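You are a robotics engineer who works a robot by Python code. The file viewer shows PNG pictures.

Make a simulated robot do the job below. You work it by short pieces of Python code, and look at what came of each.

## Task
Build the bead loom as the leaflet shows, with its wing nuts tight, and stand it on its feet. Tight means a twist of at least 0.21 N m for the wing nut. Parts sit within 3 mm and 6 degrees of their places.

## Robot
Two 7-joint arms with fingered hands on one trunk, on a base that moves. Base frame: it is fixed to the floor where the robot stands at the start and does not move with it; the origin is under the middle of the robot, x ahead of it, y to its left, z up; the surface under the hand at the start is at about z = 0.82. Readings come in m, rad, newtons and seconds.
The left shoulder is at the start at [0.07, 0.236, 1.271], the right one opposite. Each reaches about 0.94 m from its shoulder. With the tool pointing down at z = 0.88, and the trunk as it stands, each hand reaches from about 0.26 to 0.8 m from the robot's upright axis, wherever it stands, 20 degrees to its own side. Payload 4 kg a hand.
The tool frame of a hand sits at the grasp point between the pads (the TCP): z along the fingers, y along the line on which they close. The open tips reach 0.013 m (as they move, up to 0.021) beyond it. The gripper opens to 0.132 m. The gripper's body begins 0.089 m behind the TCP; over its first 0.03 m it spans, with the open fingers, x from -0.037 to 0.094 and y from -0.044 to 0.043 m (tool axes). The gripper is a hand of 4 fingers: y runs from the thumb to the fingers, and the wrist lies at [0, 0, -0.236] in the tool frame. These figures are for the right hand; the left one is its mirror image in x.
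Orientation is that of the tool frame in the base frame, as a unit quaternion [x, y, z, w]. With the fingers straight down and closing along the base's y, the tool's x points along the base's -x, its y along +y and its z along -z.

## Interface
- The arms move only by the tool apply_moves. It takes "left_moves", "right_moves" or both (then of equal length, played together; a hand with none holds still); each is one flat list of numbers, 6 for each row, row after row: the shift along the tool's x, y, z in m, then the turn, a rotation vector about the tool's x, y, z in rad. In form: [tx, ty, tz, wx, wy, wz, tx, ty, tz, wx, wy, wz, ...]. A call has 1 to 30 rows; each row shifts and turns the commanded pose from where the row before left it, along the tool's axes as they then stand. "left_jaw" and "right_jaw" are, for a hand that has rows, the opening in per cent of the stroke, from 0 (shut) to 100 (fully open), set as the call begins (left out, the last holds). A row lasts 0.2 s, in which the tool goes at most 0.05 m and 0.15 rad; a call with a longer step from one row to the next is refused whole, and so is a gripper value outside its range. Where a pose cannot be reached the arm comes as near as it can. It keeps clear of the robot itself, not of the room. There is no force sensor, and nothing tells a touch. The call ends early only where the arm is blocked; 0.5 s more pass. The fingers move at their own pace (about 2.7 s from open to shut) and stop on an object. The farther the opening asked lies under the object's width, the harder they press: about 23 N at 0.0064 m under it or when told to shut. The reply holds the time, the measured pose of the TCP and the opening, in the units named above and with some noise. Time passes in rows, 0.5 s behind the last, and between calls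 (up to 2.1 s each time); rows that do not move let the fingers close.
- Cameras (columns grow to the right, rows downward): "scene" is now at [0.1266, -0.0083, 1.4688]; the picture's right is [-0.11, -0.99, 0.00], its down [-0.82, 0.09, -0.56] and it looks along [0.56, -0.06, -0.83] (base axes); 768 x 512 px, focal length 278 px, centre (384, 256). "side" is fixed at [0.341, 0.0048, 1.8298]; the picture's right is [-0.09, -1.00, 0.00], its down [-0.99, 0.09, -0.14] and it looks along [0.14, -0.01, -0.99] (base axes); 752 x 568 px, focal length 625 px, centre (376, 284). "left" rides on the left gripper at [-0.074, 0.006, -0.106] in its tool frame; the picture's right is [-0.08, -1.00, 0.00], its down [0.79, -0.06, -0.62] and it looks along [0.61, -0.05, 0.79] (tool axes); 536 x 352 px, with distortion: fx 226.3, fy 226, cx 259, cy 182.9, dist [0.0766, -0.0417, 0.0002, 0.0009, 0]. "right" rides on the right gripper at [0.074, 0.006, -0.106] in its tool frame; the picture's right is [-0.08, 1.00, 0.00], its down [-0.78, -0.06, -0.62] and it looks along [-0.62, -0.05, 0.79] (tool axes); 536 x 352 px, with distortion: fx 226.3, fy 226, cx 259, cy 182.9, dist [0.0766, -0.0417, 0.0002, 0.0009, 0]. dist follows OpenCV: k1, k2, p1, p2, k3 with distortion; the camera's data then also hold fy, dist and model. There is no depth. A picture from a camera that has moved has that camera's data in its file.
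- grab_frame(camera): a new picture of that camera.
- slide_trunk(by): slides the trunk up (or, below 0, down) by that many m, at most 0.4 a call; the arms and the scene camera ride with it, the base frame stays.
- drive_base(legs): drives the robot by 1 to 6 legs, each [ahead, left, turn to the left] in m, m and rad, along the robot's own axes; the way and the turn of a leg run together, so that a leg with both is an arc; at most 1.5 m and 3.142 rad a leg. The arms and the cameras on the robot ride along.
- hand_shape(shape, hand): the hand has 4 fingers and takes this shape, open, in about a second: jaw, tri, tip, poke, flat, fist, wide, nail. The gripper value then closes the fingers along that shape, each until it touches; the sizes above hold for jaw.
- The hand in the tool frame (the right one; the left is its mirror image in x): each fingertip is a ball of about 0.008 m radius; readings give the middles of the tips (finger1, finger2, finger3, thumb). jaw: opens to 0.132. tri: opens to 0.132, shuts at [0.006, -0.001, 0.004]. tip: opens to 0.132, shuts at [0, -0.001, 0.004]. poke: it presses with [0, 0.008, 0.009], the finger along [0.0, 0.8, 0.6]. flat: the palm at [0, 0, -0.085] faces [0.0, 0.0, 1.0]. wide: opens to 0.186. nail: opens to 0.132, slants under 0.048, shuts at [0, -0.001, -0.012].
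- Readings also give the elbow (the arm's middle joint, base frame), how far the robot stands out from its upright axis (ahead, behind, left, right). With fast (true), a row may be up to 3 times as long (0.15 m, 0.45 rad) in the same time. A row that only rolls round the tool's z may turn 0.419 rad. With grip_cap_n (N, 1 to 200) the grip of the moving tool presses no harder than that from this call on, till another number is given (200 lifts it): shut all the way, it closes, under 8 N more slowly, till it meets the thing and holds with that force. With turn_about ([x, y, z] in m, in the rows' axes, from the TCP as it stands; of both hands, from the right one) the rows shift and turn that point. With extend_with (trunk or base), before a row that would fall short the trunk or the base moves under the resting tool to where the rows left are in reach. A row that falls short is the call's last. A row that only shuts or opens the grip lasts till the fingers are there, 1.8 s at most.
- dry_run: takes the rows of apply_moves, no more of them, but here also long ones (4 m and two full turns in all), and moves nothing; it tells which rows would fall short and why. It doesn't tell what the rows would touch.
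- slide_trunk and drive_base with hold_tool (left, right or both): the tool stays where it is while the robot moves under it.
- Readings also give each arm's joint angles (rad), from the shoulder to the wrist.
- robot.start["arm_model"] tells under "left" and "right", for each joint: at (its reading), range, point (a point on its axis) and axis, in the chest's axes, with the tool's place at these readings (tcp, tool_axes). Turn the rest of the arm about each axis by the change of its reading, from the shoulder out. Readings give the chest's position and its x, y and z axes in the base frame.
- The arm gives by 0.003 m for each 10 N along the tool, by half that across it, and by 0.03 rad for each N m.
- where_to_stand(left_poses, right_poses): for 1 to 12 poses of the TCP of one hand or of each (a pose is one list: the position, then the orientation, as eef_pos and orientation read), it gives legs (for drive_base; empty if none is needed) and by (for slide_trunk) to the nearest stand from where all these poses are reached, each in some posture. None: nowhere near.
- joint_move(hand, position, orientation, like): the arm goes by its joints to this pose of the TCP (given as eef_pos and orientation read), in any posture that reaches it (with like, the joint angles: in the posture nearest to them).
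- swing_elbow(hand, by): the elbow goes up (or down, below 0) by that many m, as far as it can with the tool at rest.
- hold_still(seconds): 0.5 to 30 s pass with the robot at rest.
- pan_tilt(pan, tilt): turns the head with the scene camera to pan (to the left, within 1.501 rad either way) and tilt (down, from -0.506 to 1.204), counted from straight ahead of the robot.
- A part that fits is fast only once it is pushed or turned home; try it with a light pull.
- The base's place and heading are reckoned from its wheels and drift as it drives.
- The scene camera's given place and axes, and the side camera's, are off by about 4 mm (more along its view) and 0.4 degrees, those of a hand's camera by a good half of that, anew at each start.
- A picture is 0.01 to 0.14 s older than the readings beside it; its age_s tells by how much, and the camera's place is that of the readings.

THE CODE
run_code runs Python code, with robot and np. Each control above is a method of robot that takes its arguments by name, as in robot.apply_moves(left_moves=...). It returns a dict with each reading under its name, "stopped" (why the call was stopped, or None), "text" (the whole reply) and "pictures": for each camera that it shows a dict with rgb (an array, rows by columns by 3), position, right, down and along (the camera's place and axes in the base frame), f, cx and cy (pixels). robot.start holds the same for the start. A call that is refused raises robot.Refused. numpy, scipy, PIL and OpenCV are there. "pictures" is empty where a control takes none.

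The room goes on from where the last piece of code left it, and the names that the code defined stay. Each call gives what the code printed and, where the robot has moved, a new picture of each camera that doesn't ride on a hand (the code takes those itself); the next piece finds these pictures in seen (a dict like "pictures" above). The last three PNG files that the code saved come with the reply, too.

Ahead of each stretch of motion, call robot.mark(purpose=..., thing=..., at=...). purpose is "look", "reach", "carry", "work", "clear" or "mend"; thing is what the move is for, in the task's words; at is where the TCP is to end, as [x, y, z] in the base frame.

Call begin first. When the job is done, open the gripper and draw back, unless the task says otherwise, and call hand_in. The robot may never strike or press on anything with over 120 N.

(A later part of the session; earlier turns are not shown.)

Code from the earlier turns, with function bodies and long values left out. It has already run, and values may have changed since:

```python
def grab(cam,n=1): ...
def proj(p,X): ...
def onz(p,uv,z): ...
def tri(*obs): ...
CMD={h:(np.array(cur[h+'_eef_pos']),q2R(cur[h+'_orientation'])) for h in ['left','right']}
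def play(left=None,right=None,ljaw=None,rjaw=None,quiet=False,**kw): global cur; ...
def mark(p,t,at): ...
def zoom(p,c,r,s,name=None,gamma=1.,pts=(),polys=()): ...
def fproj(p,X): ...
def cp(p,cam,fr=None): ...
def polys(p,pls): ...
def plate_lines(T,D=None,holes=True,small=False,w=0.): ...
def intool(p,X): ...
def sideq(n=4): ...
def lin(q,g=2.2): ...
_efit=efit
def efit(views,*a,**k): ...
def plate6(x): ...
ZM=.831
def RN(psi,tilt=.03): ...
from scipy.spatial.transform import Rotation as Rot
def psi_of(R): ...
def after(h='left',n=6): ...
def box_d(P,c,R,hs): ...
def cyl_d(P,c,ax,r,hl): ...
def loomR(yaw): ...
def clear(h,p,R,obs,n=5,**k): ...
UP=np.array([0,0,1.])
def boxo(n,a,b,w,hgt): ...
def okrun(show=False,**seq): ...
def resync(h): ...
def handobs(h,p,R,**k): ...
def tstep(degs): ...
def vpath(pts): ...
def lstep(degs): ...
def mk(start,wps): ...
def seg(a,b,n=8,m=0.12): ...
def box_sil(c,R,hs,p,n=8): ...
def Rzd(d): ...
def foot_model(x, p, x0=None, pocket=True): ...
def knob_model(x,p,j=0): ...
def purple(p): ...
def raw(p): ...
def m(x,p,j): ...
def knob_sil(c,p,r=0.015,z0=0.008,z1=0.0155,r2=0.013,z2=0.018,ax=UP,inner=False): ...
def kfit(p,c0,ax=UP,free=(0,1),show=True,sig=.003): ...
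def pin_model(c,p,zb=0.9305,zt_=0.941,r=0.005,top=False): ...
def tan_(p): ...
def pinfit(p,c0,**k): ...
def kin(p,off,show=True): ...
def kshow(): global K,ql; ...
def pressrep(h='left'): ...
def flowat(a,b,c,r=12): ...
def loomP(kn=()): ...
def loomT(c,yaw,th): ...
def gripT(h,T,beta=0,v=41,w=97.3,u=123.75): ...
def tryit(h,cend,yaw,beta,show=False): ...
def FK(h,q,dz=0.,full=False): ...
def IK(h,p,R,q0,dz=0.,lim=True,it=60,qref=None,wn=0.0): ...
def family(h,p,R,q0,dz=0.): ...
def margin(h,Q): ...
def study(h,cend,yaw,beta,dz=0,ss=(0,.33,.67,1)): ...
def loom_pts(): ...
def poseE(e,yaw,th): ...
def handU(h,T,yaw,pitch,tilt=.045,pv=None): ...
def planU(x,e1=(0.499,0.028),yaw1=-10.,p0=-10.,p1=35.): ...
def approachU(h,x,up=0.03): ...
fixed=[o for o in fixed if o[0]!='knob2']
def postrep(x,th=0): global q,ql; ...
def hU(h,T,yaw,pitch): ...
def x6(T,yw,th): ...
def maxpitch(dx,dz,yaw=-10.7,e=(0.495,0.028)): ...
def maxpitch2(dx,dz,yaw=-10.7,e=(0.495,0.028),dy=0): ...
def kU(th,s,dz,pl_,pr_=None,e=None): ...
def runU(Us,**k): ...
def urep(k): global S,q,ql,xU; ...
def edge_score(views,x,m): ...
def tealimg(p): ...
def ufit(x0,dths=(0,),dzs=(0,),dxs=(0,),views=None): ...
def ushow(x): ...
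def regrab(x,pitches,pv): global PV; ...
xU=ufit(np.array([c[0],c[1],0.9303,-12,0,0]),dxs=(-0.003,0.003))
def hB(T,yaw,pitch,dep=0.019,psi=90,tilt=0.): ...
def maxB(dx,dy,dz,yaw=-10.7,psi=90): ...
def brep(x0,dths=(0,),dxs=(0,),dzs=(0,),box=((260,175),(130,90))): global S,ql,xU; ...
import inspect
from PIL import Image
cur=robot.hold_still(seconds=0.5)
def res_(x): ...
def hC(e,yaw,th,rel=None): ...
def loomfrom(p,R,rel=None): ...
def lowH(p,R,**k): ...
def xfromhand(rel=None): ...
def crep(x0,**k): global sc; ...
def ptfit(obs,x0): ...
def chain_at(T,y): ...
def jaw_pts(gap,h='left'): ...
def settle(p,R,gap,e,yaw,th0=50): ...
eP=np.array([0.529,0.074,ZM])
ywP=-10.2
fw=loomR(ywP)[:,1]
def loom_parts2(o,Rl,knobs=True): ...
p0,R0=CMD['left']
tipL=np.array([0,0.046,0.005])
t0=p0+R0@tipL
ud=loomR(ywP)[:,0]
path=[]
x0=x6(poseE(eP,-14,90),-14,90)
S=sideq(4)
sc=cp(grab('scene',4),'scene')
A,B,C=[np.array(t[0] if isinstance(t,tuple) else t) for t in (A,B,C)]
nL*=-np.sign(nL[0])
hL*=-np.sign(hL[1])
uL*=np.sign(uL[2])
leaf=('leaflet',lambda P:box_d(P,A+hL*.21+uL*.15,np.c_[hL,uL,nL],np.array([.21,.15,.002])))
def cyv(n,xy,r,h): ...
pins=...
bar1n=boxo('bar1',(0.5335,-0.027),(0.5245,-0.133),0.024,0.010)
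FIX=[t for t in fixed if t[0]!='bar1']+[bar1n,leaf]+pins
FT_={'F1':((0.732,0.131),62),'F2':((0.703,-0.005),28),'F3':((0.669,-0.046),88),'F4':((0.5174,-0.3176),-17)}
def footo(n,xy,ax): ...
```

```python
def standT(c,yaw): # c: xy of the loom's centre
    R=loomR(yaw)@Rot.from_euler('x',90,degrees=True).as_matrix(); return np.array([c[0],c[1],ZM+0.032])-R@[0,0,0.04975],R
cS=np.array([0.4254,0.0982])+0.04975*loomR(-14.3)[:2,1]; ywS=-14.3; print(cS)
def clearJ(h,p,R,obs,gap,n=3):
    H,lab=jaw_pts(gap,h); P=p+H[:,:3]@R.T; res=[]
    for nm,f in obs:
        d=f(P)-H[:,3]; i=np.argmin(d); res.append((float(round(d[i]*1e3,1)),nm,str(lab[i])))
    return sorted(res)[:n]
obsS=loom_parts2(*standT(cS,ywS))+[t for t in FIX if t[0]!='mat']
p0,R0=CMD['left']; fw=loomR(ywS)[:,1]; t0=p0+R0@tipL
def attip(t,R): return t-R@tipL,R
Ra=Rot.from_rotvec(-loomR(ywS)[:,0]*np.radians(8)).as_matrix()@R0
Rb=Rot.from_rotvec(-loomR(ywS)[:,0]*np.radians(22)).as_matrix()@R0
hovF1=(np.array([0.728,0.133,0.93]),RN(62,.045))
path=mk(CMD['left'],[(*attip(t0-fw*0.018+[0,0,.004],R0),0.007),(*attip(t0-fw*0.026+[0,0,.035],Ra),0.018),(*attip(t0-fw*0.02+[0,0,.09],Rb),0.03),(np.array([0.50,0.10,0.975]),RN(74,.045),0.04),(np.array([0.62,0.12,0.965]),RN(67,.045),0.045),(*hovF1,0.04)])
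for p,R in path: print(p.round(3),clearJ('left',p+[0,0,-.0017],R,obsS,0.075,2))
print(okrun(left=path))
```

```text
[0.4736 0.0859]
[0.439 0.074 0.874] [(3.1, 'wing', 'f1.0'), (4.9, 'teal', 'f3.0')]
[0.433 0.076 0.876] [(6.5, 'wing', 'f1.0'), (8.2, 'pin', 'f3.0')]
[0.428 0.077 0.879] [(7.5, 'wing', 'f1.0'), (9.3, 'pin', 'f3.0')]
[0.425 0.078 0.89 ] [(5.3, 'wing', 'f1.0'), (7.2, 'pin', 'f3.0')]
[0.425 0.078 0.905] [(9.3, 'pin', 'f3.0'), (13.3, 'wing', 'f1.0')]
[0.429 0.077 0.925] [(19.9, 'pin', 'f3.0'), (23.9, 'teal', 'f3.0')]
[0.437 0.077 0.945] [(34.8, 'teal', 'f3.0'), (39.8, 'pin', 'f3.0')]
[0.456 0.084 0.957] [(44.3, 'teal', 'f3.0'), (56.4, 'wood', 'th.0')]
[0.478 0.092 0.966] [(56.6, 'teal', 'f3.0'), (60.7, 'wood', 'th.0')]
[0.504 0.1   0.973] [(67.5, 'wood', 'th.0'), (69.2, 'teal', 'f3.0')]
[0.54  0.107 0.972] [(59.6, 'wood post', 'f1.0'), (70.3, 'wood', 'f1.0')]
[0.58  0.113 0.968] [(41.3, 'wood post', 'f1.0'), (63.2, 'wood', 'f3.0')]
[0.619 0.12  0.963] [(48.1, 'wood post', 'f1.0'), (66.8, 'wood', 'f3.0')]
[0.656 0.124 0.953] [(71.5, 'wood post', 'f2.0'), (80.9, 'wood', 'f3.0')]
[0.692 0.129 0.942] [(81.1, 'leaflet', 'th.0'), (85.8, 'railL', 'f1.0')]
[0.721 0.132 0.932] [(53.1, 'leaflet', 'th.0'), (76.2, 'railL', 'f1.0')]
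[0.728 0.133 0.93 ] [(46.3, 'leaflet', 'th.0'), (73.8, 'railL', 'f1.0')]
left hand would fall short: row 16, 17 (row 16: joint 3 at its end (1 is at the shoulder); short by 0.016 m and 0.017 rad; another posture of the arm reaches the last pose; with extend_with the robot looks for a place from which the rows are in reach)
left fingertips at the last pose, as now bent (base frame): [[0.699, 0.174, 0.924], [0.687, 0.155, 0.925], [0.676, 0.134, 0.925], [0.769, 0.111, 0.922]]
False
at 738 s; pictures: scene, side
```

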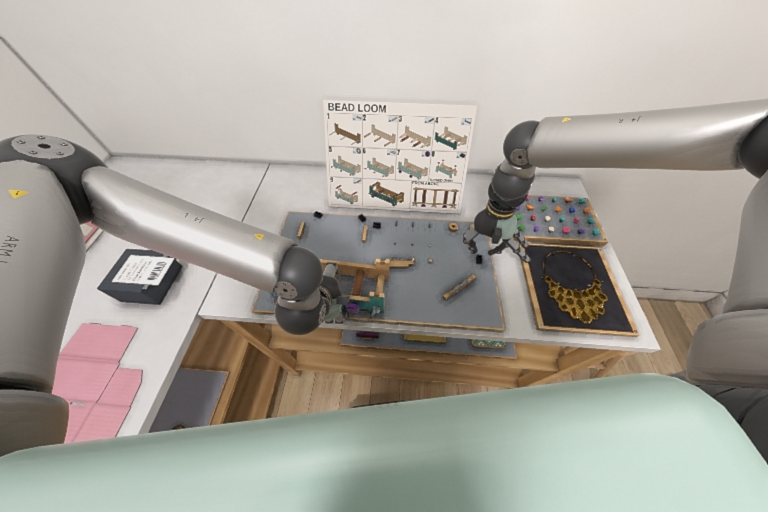

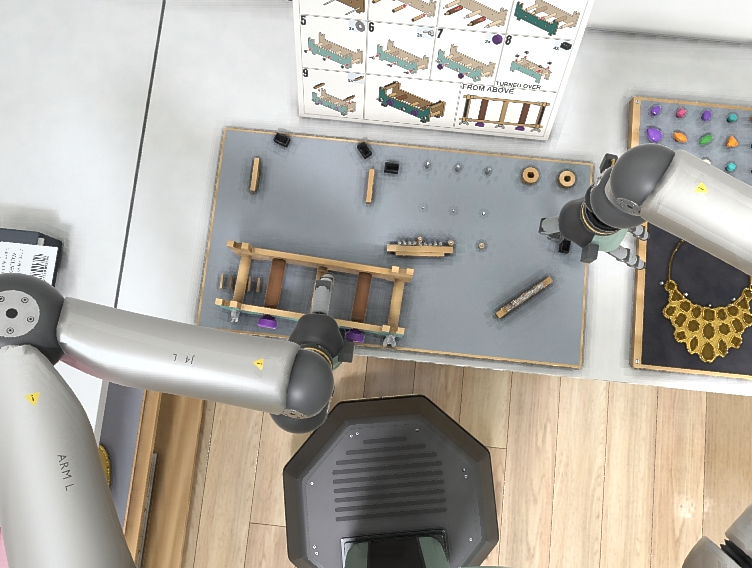

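```python
head=[(*attip(t0-fw*0.018+[0,0,.004],R0),0.007),(*attip(t0-fw*0.027+[0,0,.035],Ra),0.018),(*attip(t0-fw*0.02+[0,0,.09],Rb),0.03),(np.array([0.50,0.10,0.975]),RN(74,.045),0.04)]
F1g=(np.array([0.732,0.131,ZM+0.0135]),RN(62,.045))
for nm,tail in [('a',[(np.array([0.62,0.12,0.965]),RN(67,.045),0.045),(np.array([0.69,0.13,0.92]),RN(62,.045),0.03),(np.array([0.73,0.131,0.88]),RN(62,.045),0.03),(*F1g,0.02)]),
                ('b',[(np.array([0.62,0.12,0.965]),RN(67,.045),0.045),(np.array([0.70,0.13,0.93]),RN(62,.045),0.03)]),
                ('c',[(np.array([0.62,0.12,0.965]),RN(67,.045),0.045),(np.array([0.66,0.13,0.93]),RN(62,.045),0.03)])]:
    path=mk(CMD['left'],head+tail); print(nm,len(path)); okrun(True,left=path)
print(robot.start['arm_model']['left'])
```

```text
a 21
left hand would fall short: row 17, 18, 19, 20 (row 17: joint 3 at its end (1 is at the shoulder); short by 0.007 m and 0.0 rad; another posture of the arm reaches the last pose; with extend_with the robot looks for a place from which the rows are in reach)
left fingertips at the last pose, as now bent (base frame): [[0.702, 0.173, 0.838], [0.69, 0.153, 0.839], [0.68, 0.132, 0.839], [0.773, 0.109, 0.836]]
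b 17
every row is in reach
left fingertips at the last pose, as now bent (base frame): [[0.67, 0.172, 0.924], [0.659, 0.152, 0.925], [0.648, 0.132, 0.925], [0.741, 0.108, 0.922]]
c 16
every row is in reach
left fingertips at the last pose, as now bent (base frame): [[0.63, 0.172, 0.924], [0.619, 0.152, 0.925], [0.608, 0.131, 0.925], [0.701, 0.108, 0.922]]
{'at': [2.01027, 0.65572, -1.78268, 2.0635, -1.46067, 0.33144, -1.75231], 'range': [[-1.15192, 2.96706], [-0.40143, 2.56563], [-2.56563, 2.56563], [0.03491, 2.51327], [-1.46608, 1.46608], [-2.00713, 2.00713], [-3.00197, 3.00197]], 'point': [[0.0658, 0.1626, 0.0005], [0.0658, 0.2358, 0.0004], [0.1404, 0.2994, 0.0358], [0.3343, 0.4233, 0.1204], [0.4237, 0.1566, 0.102], [0.4492, 0.1612, 0.0279], [0.4495, 0.1612, -0.0271]], 'axis': [[0.0, -1.0, 0.0003], [-0.4285, 0.0002, 0.9035], [-0.7161, -0.6098, -0.3395], [0.3031, 0.1664, -0.9383], [-0.9283, -0.1708, -0.3302], [-0.1806, 0.9836, -0.001], [-0.0052, 0.0001, 1.0]], 'slides': [False, False, False, False, False, False, False], 'tcp': [0.4504, 0.1612, -0.2084], 'tool_axes': [[-1.0, 0.0, -0.0052], [0.0, 1.0, -0.0001], [0.0052, -0.0001, -1.0]]}
at 738 s; pictures: scene, side
```

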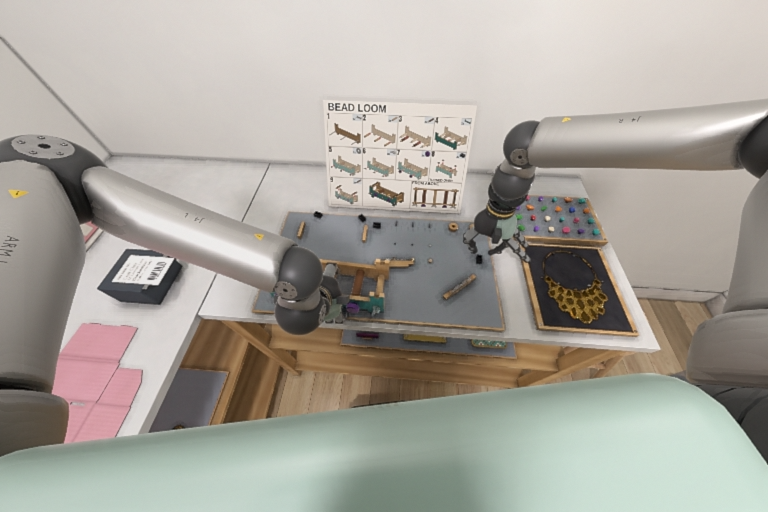

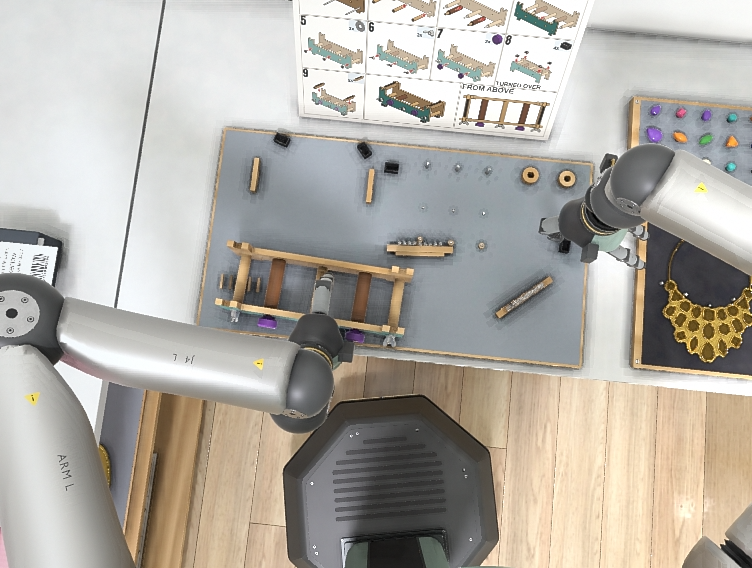

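```python
path=mk(CMD['left'],head+[(np.array([0.60,0.12,0.968]),RN(67,.045),0.045),(np.array([0.675,0.13,0.945]),RN(62,.045),0.04)])
print(min(clearJ('left',p+[0,0,-.0017],R,obsS,0.075,1)[0] for p,R in path[1:]))
assert okrun(left=path)
mark('clear','bead loom',path[-1][0])
play(left=path)
S=sideq(4); sc=cp(grab('scene',4),'scene')
def stand_lines(x,p,full=False):
    """x: cx,cy,yaw ; silhouette-ish edges of the standing loom: top faces of posts and bodies"""
    o,R=standT(x[:2],x[2]); W=lambda u,v,w:o+R@np.array([u,v,w])*1e-3; out=[]
    for w0,w1 in ((0,9.7),(89.8,99.5)):
        for w in (w0,w1): out.append(seg(W(-95,30,w),W(95,30,w),24))
        for s in (1,-1):
            for a,b in ((107.5,118.1),(128.7,139.5)):
                out+=[seg(W(s*a,60,w0),W(s*b,60,w0),3),seg(W(s*a,60,w1),W(s*b,60,w1),3),seg(W(s*a,60,w0),W(s*a,60,w1),3),seg(W(s*b,60,w0),W(s*b,60,w1),3)]
    return out
zoom(S,(320,292),(120,65),6,'/tmp/a.png',gamma=0.8,polys=polys(S,stand_lines(np.r_[cS,ywS],S)))
zoom(sc,(330,285),(75,45),8,'/tmp/b.png',gamma=0.8,polys=polys(sc,stand_lines(np.r_[cS,ywS],sc)))
```

```text
(5.8, 'wing', 'f1.0')
left t=742.7 pos [0.6768 0.1298 0.9432] err mm [ 1.8 -0.2 -1.8] rot mrad [2.5 2.5 0.1] open 0.0751 q [1.777, 0.054, -2.262, 0.86, -1.208, 0.604, -1.23]
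at 743 s; pictures: scene, side, a.png, b.png
```

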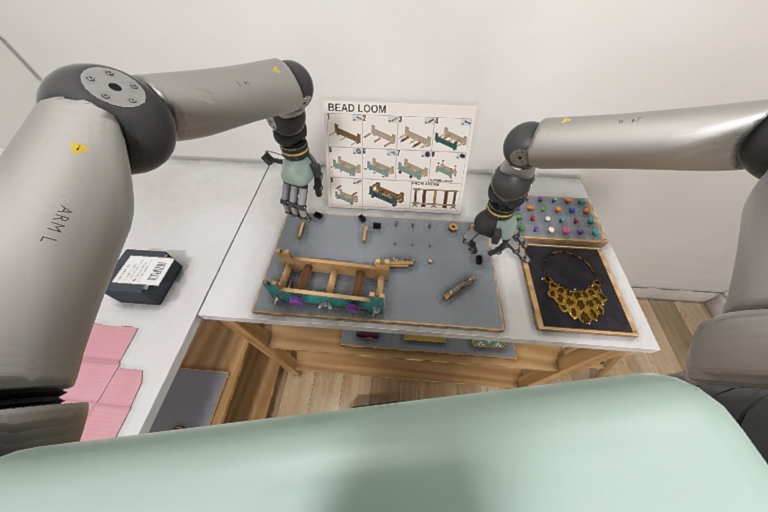

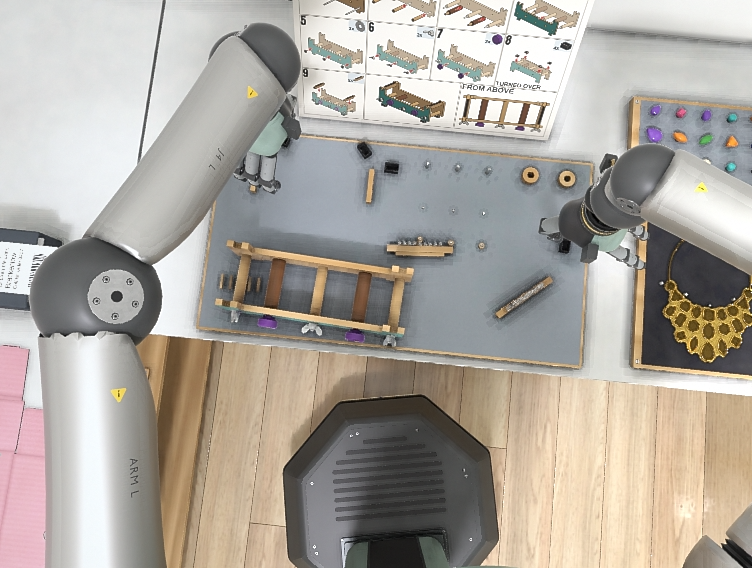

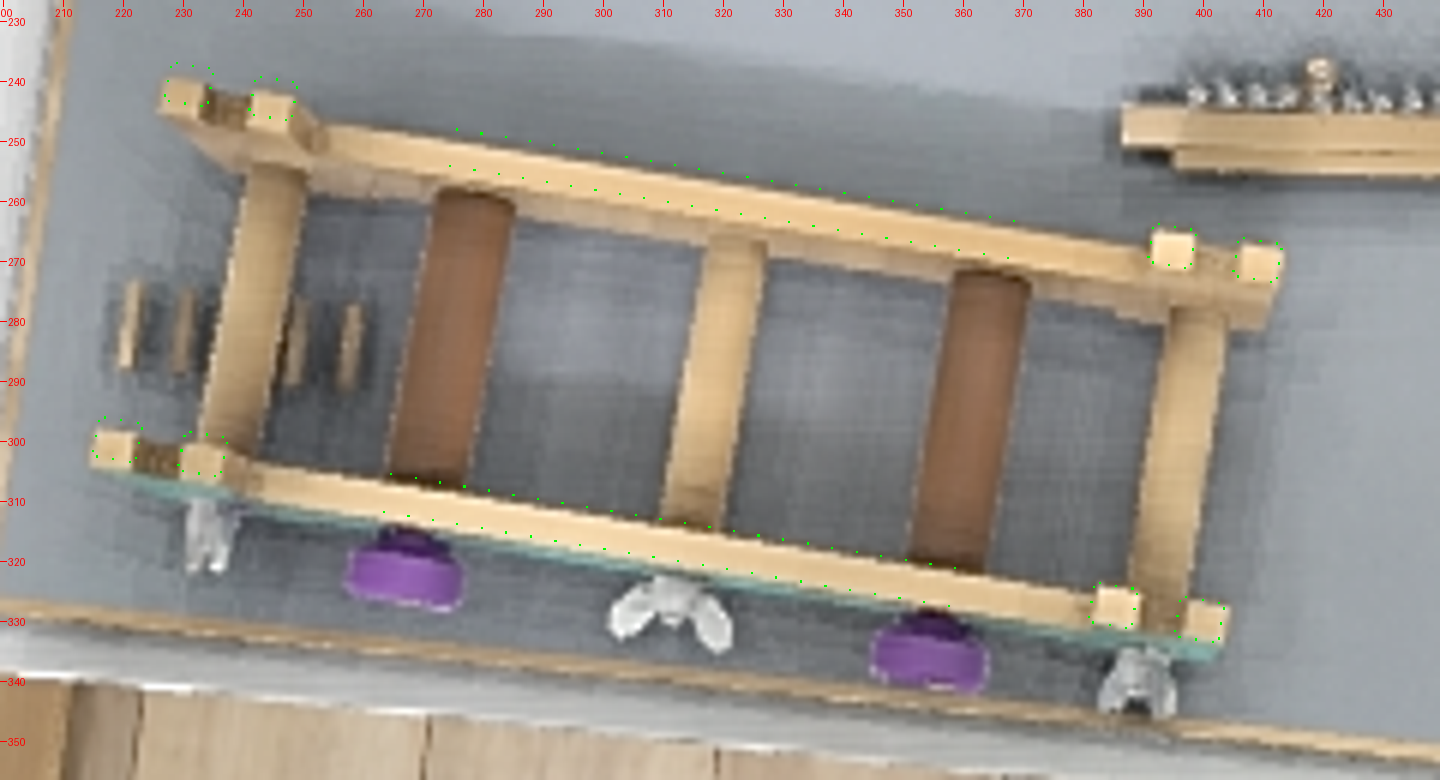

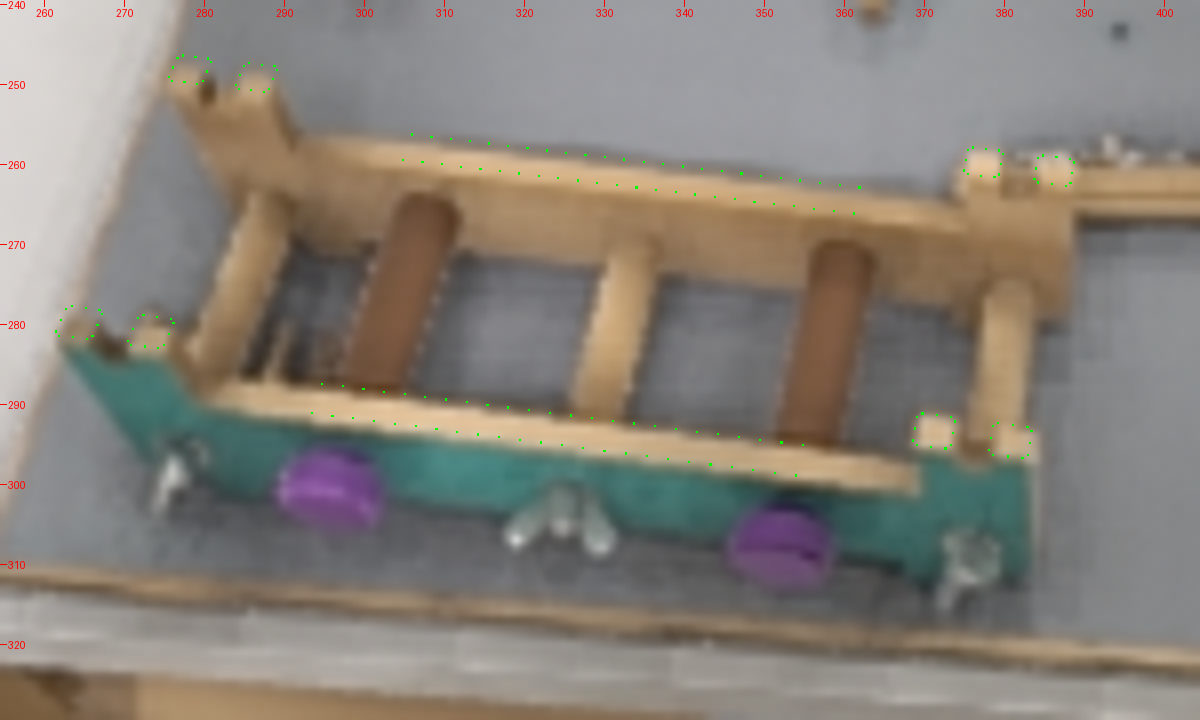

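```python
xS=efit([S,sc],lambda x,p,j:stand_lines(x,p),np.r_[cS-[0.002,0],-13.4],(.005,.005,2),ws=(3,2,1.5,1.2))
xS=efit([S],lambda x,p,j:stand_lines(x,p),xS,(.005,.005,2),ws=(1.5,1.2))
zoom(S,(320,292),(120,65),6,'/tmp/a.png',gamma=0.8,polys=polys(S,stand_lines(xS,S)))
q=after('right',6)
x0=np.array([0.5174,-0.3176,-17,.024,.015,.012])
xf=efit([q],lambda x,p,j:foot_model(x,p,x0),x0,(.003,.003,5,.001,.001,.001),ws=(4,2.5,1.5))
uv=np.ravel(proj(q,np.r_[xf[:2],ZM+.006]))[:2]
zoom(q,tuple(uv.round().astype(int)),(45,35),12,'/tmp/b.png',gamma=0.5,polys=polys(q,foot_model(xf,q)))
Image.fromarray(q['rgb']).resize((1072,704)).save('/tmp/c.png')
```

```text
efit [  0.4716   0.086  -13.7647] sd [ 0.05  0.09 35.87] rms px 0.35
efit [  0.4716   0.086  -13.7772] sd [ 0.06  0.11 41.93] rms px 0.40
  psi cmd -197.0 rot err [ 2.3 -1.8  5.4] pos err [0.7 1.  0.1] tips [  0.2  21.2   5.   -0.3 -22.    3.7]
efit [  0.5184  -0.3164 -19.5816   0.024    0.0151   0.0115] sd [  0.48   0.18 530.47   0.99   0.15   1.09] rms px 0.19
at 743 s; pictures: a.png, b.png, c.png
```

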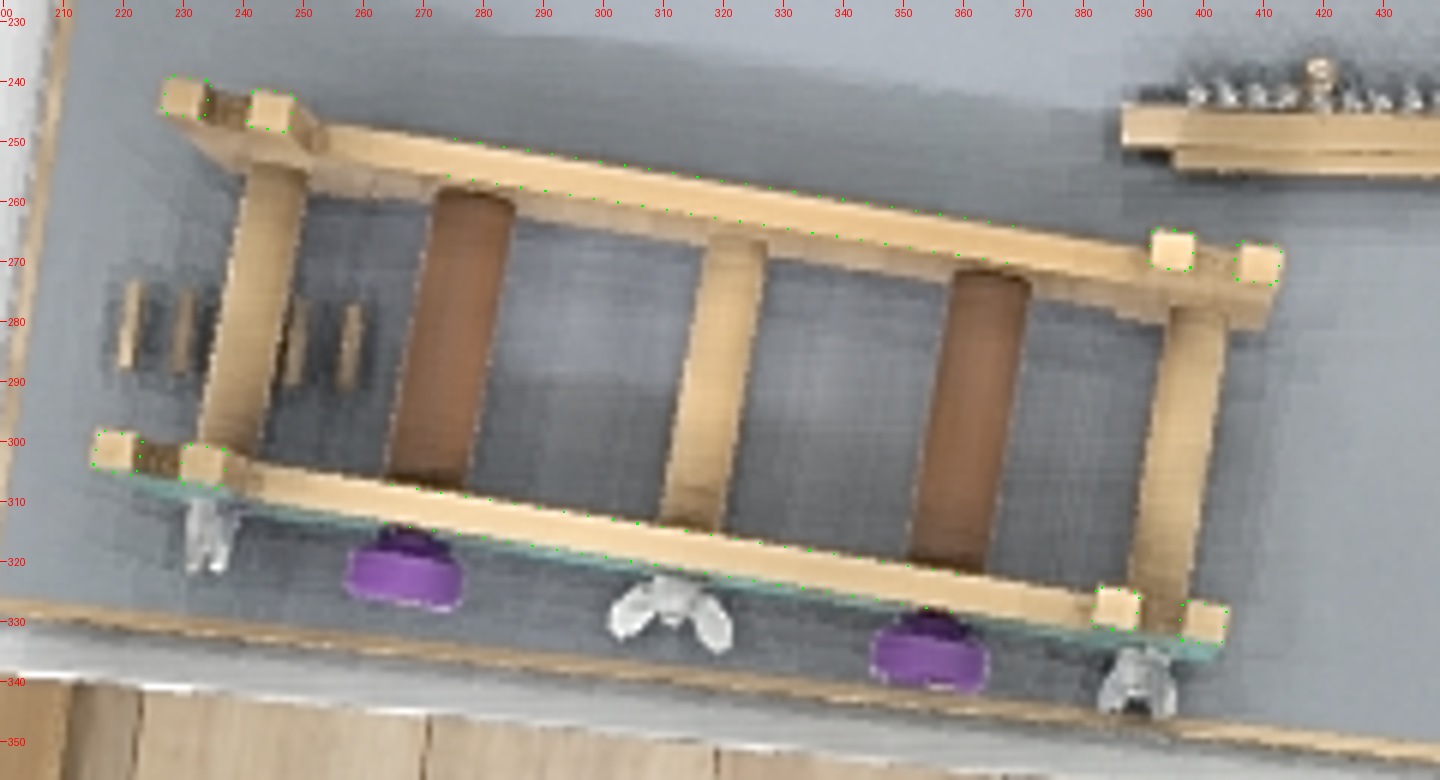

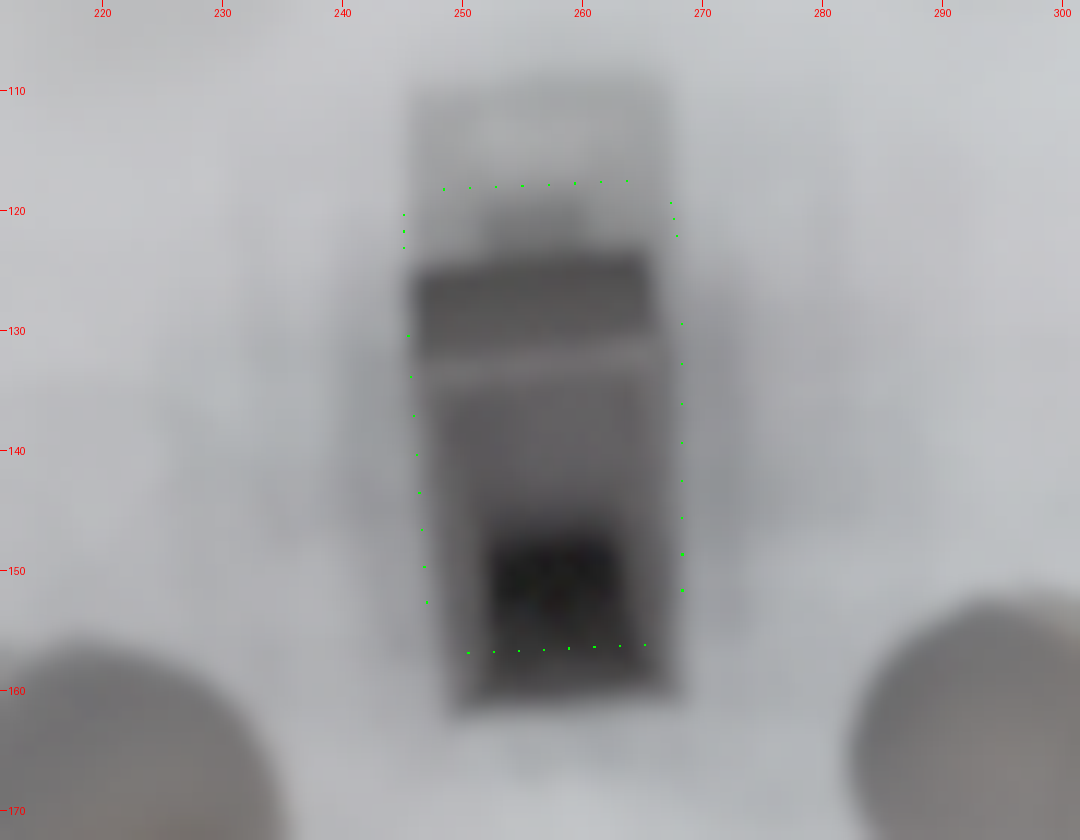

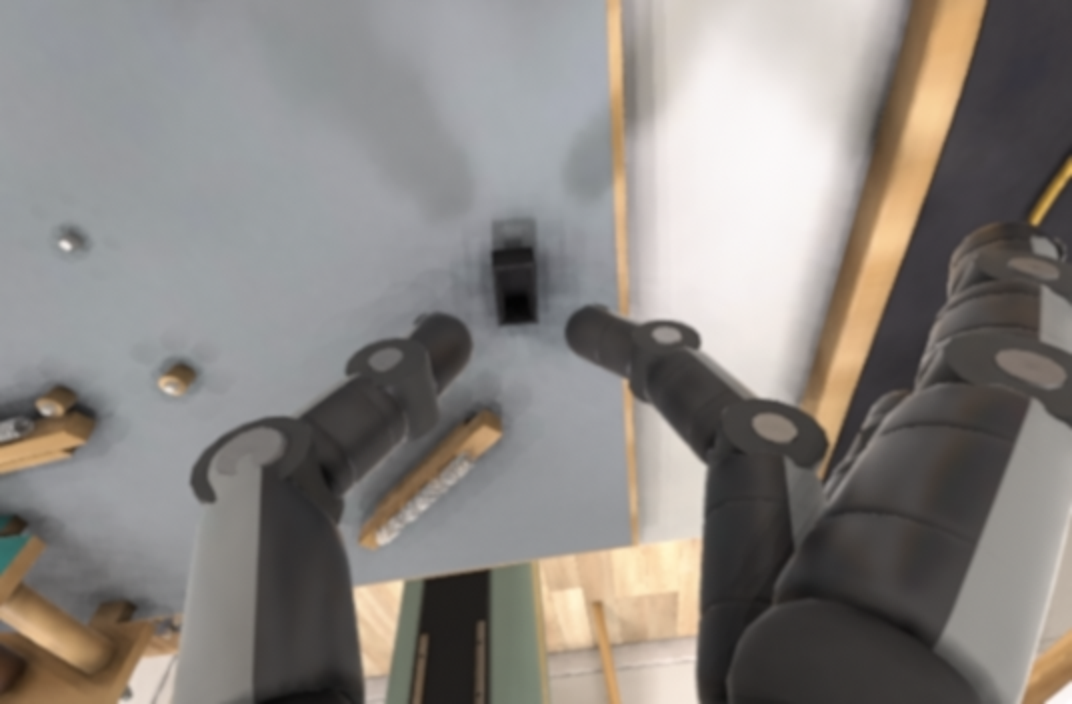

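```python
x0=np.array([0.5148,-0.3152,-19.5,.024,.015,.012])
for mode in (lambda a:a,raw):
    xf=efit([mode(q)],lambda x,p,j:foot_model(x,p,x0),x0,(.003,.003,5,.002,.001,.0005),ws=(4,3,2.5))
xs_=efit([S],lambda x,p,j:foot_model(x,p,x0),x0,(.003,.003,5,.002,.001,.0005),ws=(2,1.5))
zoom(q,tuple(uv.round().astype(int)),(45,35),12,'/tmp/b.png',gamma=0.5,polys=polys(q,foot_model(xf,q)))
uv2=np.ravel(proj(S,np.r_[xf[:2],ZM+.006]))[:2]
zoom(S,tuple(uv2.round().astype(int)),(25,20),16,'/tmp/a.png',gamma=0.5,polys=polys(S,foot_model(xf,S)))
```

```text
efit [  0.5145  -0.315  -17.6073   0.0246   0.015    0.012 ] sd [  0.17   0.08 428.73   0.35   0.12   0.48] rms px 0.10
efit [  0.5146  -0.315  -17.4993   0.0238   0.0144   0.012 ] sd [  0.16   0.08 453.35   0.34   0.12   0.49] rms px 0.13
efit [  0.5151  -0.3161 -21.3478   0.0198   0.0139   0.0121] sd [   0.19    0.21 1947.7     0.41    0.37    0.5 ] rms px 0.35
at 743 s; pictures: b.png, a.png
```

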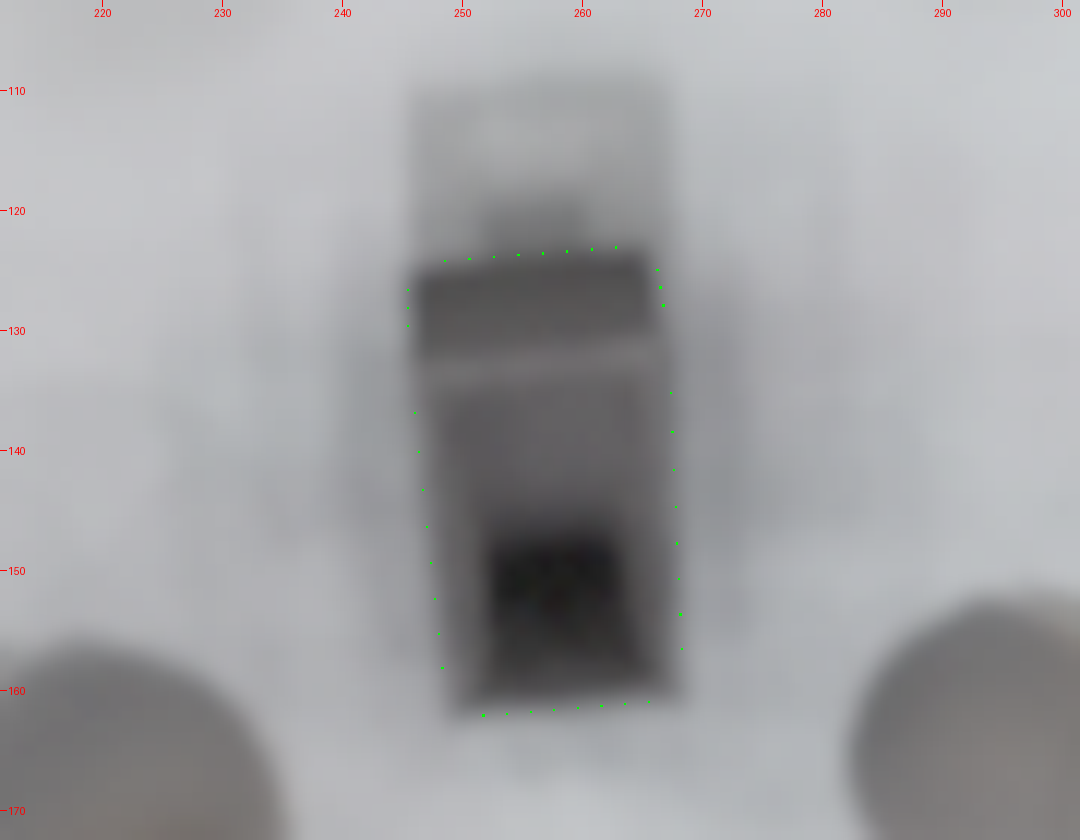

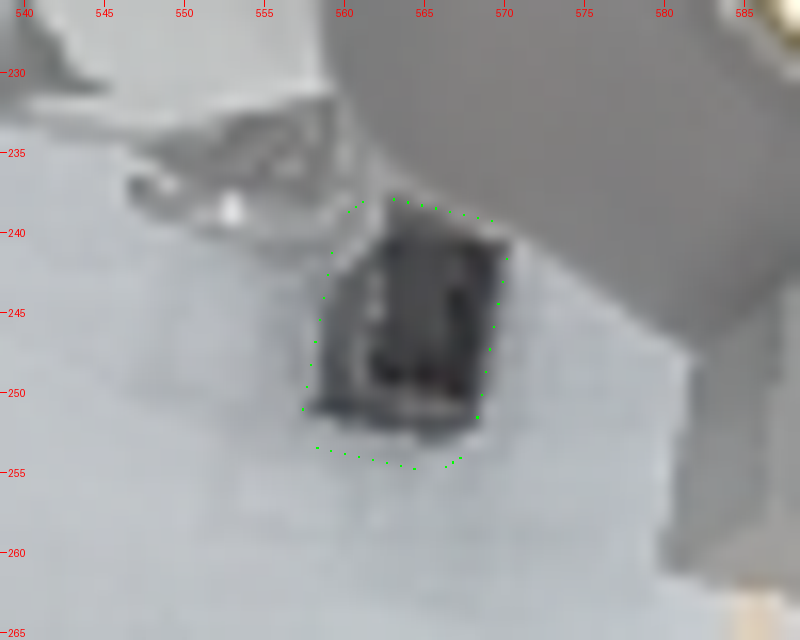

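```python
Rg=RN(162.5,.045); cF=np.array([0.5151,-0.3153,0]); bR=np.array([0.0005,0.0008,0.0002])
pg=cF+[0,0,ZM+0.0137]-Rg@np.array([0,-0.0006,0.0045])*[1,1,0]-bR
path=mk(CMD['right'],[(pg+[0,0,0.012],Rg,0.01),(pg,Rg,0.006)])
assert okrun(right=path)
mark('reach','foot',pg)
play(right=path,rjaw=0.022)
def footfit(q,x0,free_z=False,show='/tmp/b.png',mask=True):
    p_=raw(q)
    if mask: p_['mask']=tipmask(q)
    x0=np.array(x0,float)
    xf=efit([p_],lambda x,p,j:foot_model(x,p,x0),x0,(.003,.003,5,.0003,.0005,.0003),ws=(4,3,2.5))
    uv=np.ravel(proj(q,np.r_[xf[:2],ZM+.006]))[:2]
    if show: zoom(q,tuple(uv.round().astype(int)),(50,38),11,show,gamma=0.5,polys=polys(q,foot_model(xf,q)))
    print('in tool',(intool(q,np.r_[xf[:2],ZM+.006])*1e3).round(2),'yaw - psi',round((xf[2]-psi_of(q['tool'][1])+90)%180-90,2))
    return xf
def tipmask(q,extra=3.5):
    t,R=q['tool']; C=t+q['tips']@R.T; uv=fproj(q,C); r=q['f']*0.0088/np.linalg.norm(C-q['position'],axis=1)+extra
    return lambda e:(np.linalg.norm(e[:,None]-uv[None],axis=2)>r[None]).all(1)*1.
q=after('right',6)
xf=footfit(q,[0.5146,-0.315,-17.5,.0238,.0145,.012])
print('tip heights',((q['tool'][0]+q['tips']@q['tool'][1].T)[:,2]-ZM).round(4))
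```

```text
right t=744.2 pos [ 0.5153 -0.3149  0.8458] err mm [0.8 1.6 1.3] rot mrad [ 0.4 -0.8  6.4] open 0.0214 q [1.744, 0.796, -2.199, 1.717, -1.096, 0.028, -1.948]
  psi cmd -197.5 rot err [ 0.5 -2.3  6.4] pos err [1.2 0.9 1. ] tips [  0.1  19.5   4.6   0.3 -18.9   3. ]
efit [  0.5145  -0.3148 -17.7601   0.0239   0.0147   0.012 ] sd [  0.11   0.06 420.67   0.2    0.11   0.24] rms px 0.31
in tool [-1.39 -0.82  8.42] yaw - psi -0.62
tip heights [0.0308 0.0107 0.0312 0.0106]
at 744 s; pictures: scene, side, b.png
```

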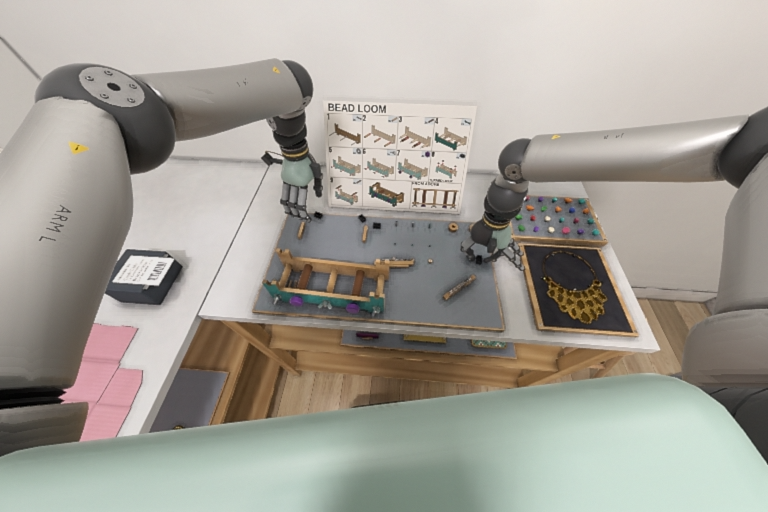

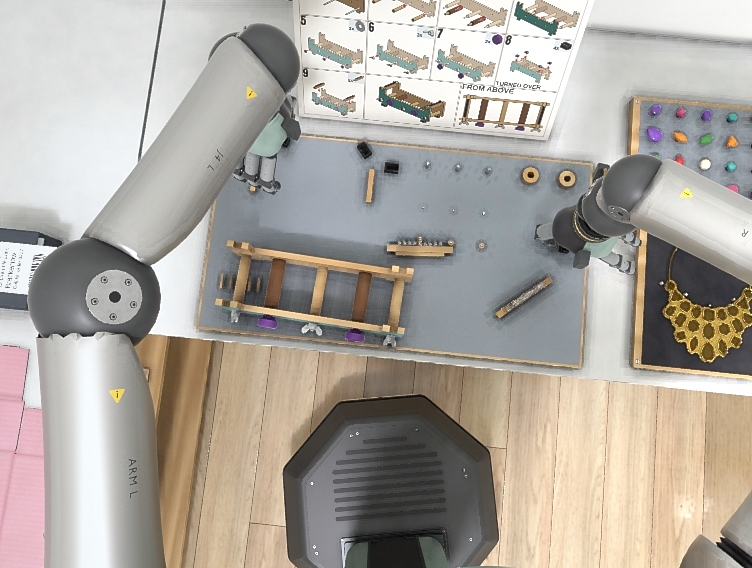

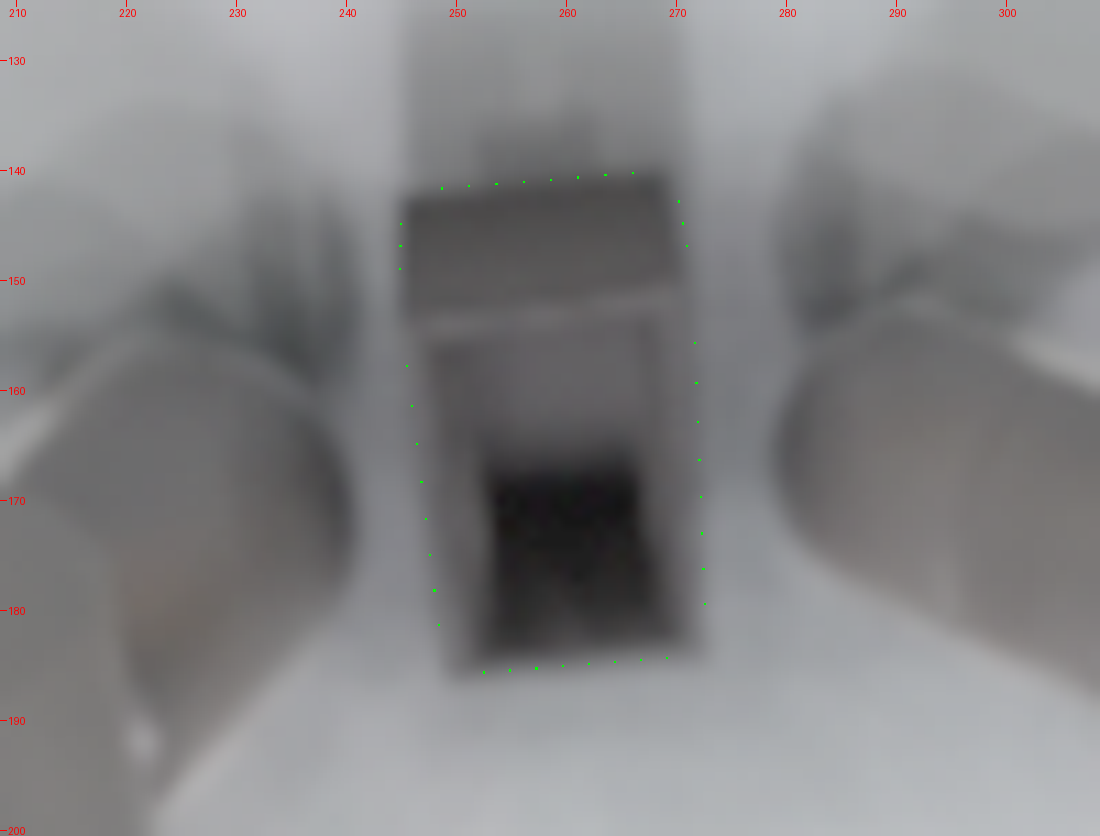

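```python
p,R=CMD['right']; pn=p+[0,0,-0.0014]+R@np.array([-0.0004,-0.0003,0])*[1,1,0]
play(right=[(pn,R)]*2,rjaw=0.0,grip_cap_n=4)
print(cur['right_fingertips'])
q=after('right',6)
xf=footfit(q,xf)
print('tip heights',((q['tool'][0]+q['tips']@q['tool'][1].T)[:,2]-ZM).round(4))
```

```text
right t=745.1 pos [ 0.5151 -0.3128  0.8464] err mm [0.9 3.3 3.3] rot mrad [ 4.1 -3.3  8.4] open 0.0082 q [1.744, 0.798, -2.196, 1.719, -1.093, 0.028, -1.948]
[[0.0226, 0.1027, -0.0118], [-0.0003, 0.0127, 0.0058], [-0.0229, 0.1024, -0.0123], [0.0, -0.0173, 0.0044]]
  psi cmd -197.5 rot err [ 3.6 -4.1  8.4] pos err [1.8 3.  3.8] tips [ -0.3  12.7   5.8   0.  -17.3   4.4]
efit [  0.5134  -0.3142 -21.7302   0.024    0.0153   0.0122] sd [   0.13    0.12 1010.36    0.23    0.3     0.28] rms px 0.36
in tool [-2.13  1.48  9.99] yaw - psi -4.71
tip heights [0.0319 0.0106 0.0323 0.0108]
at 745 s; pictures: scene, side, b.png
```

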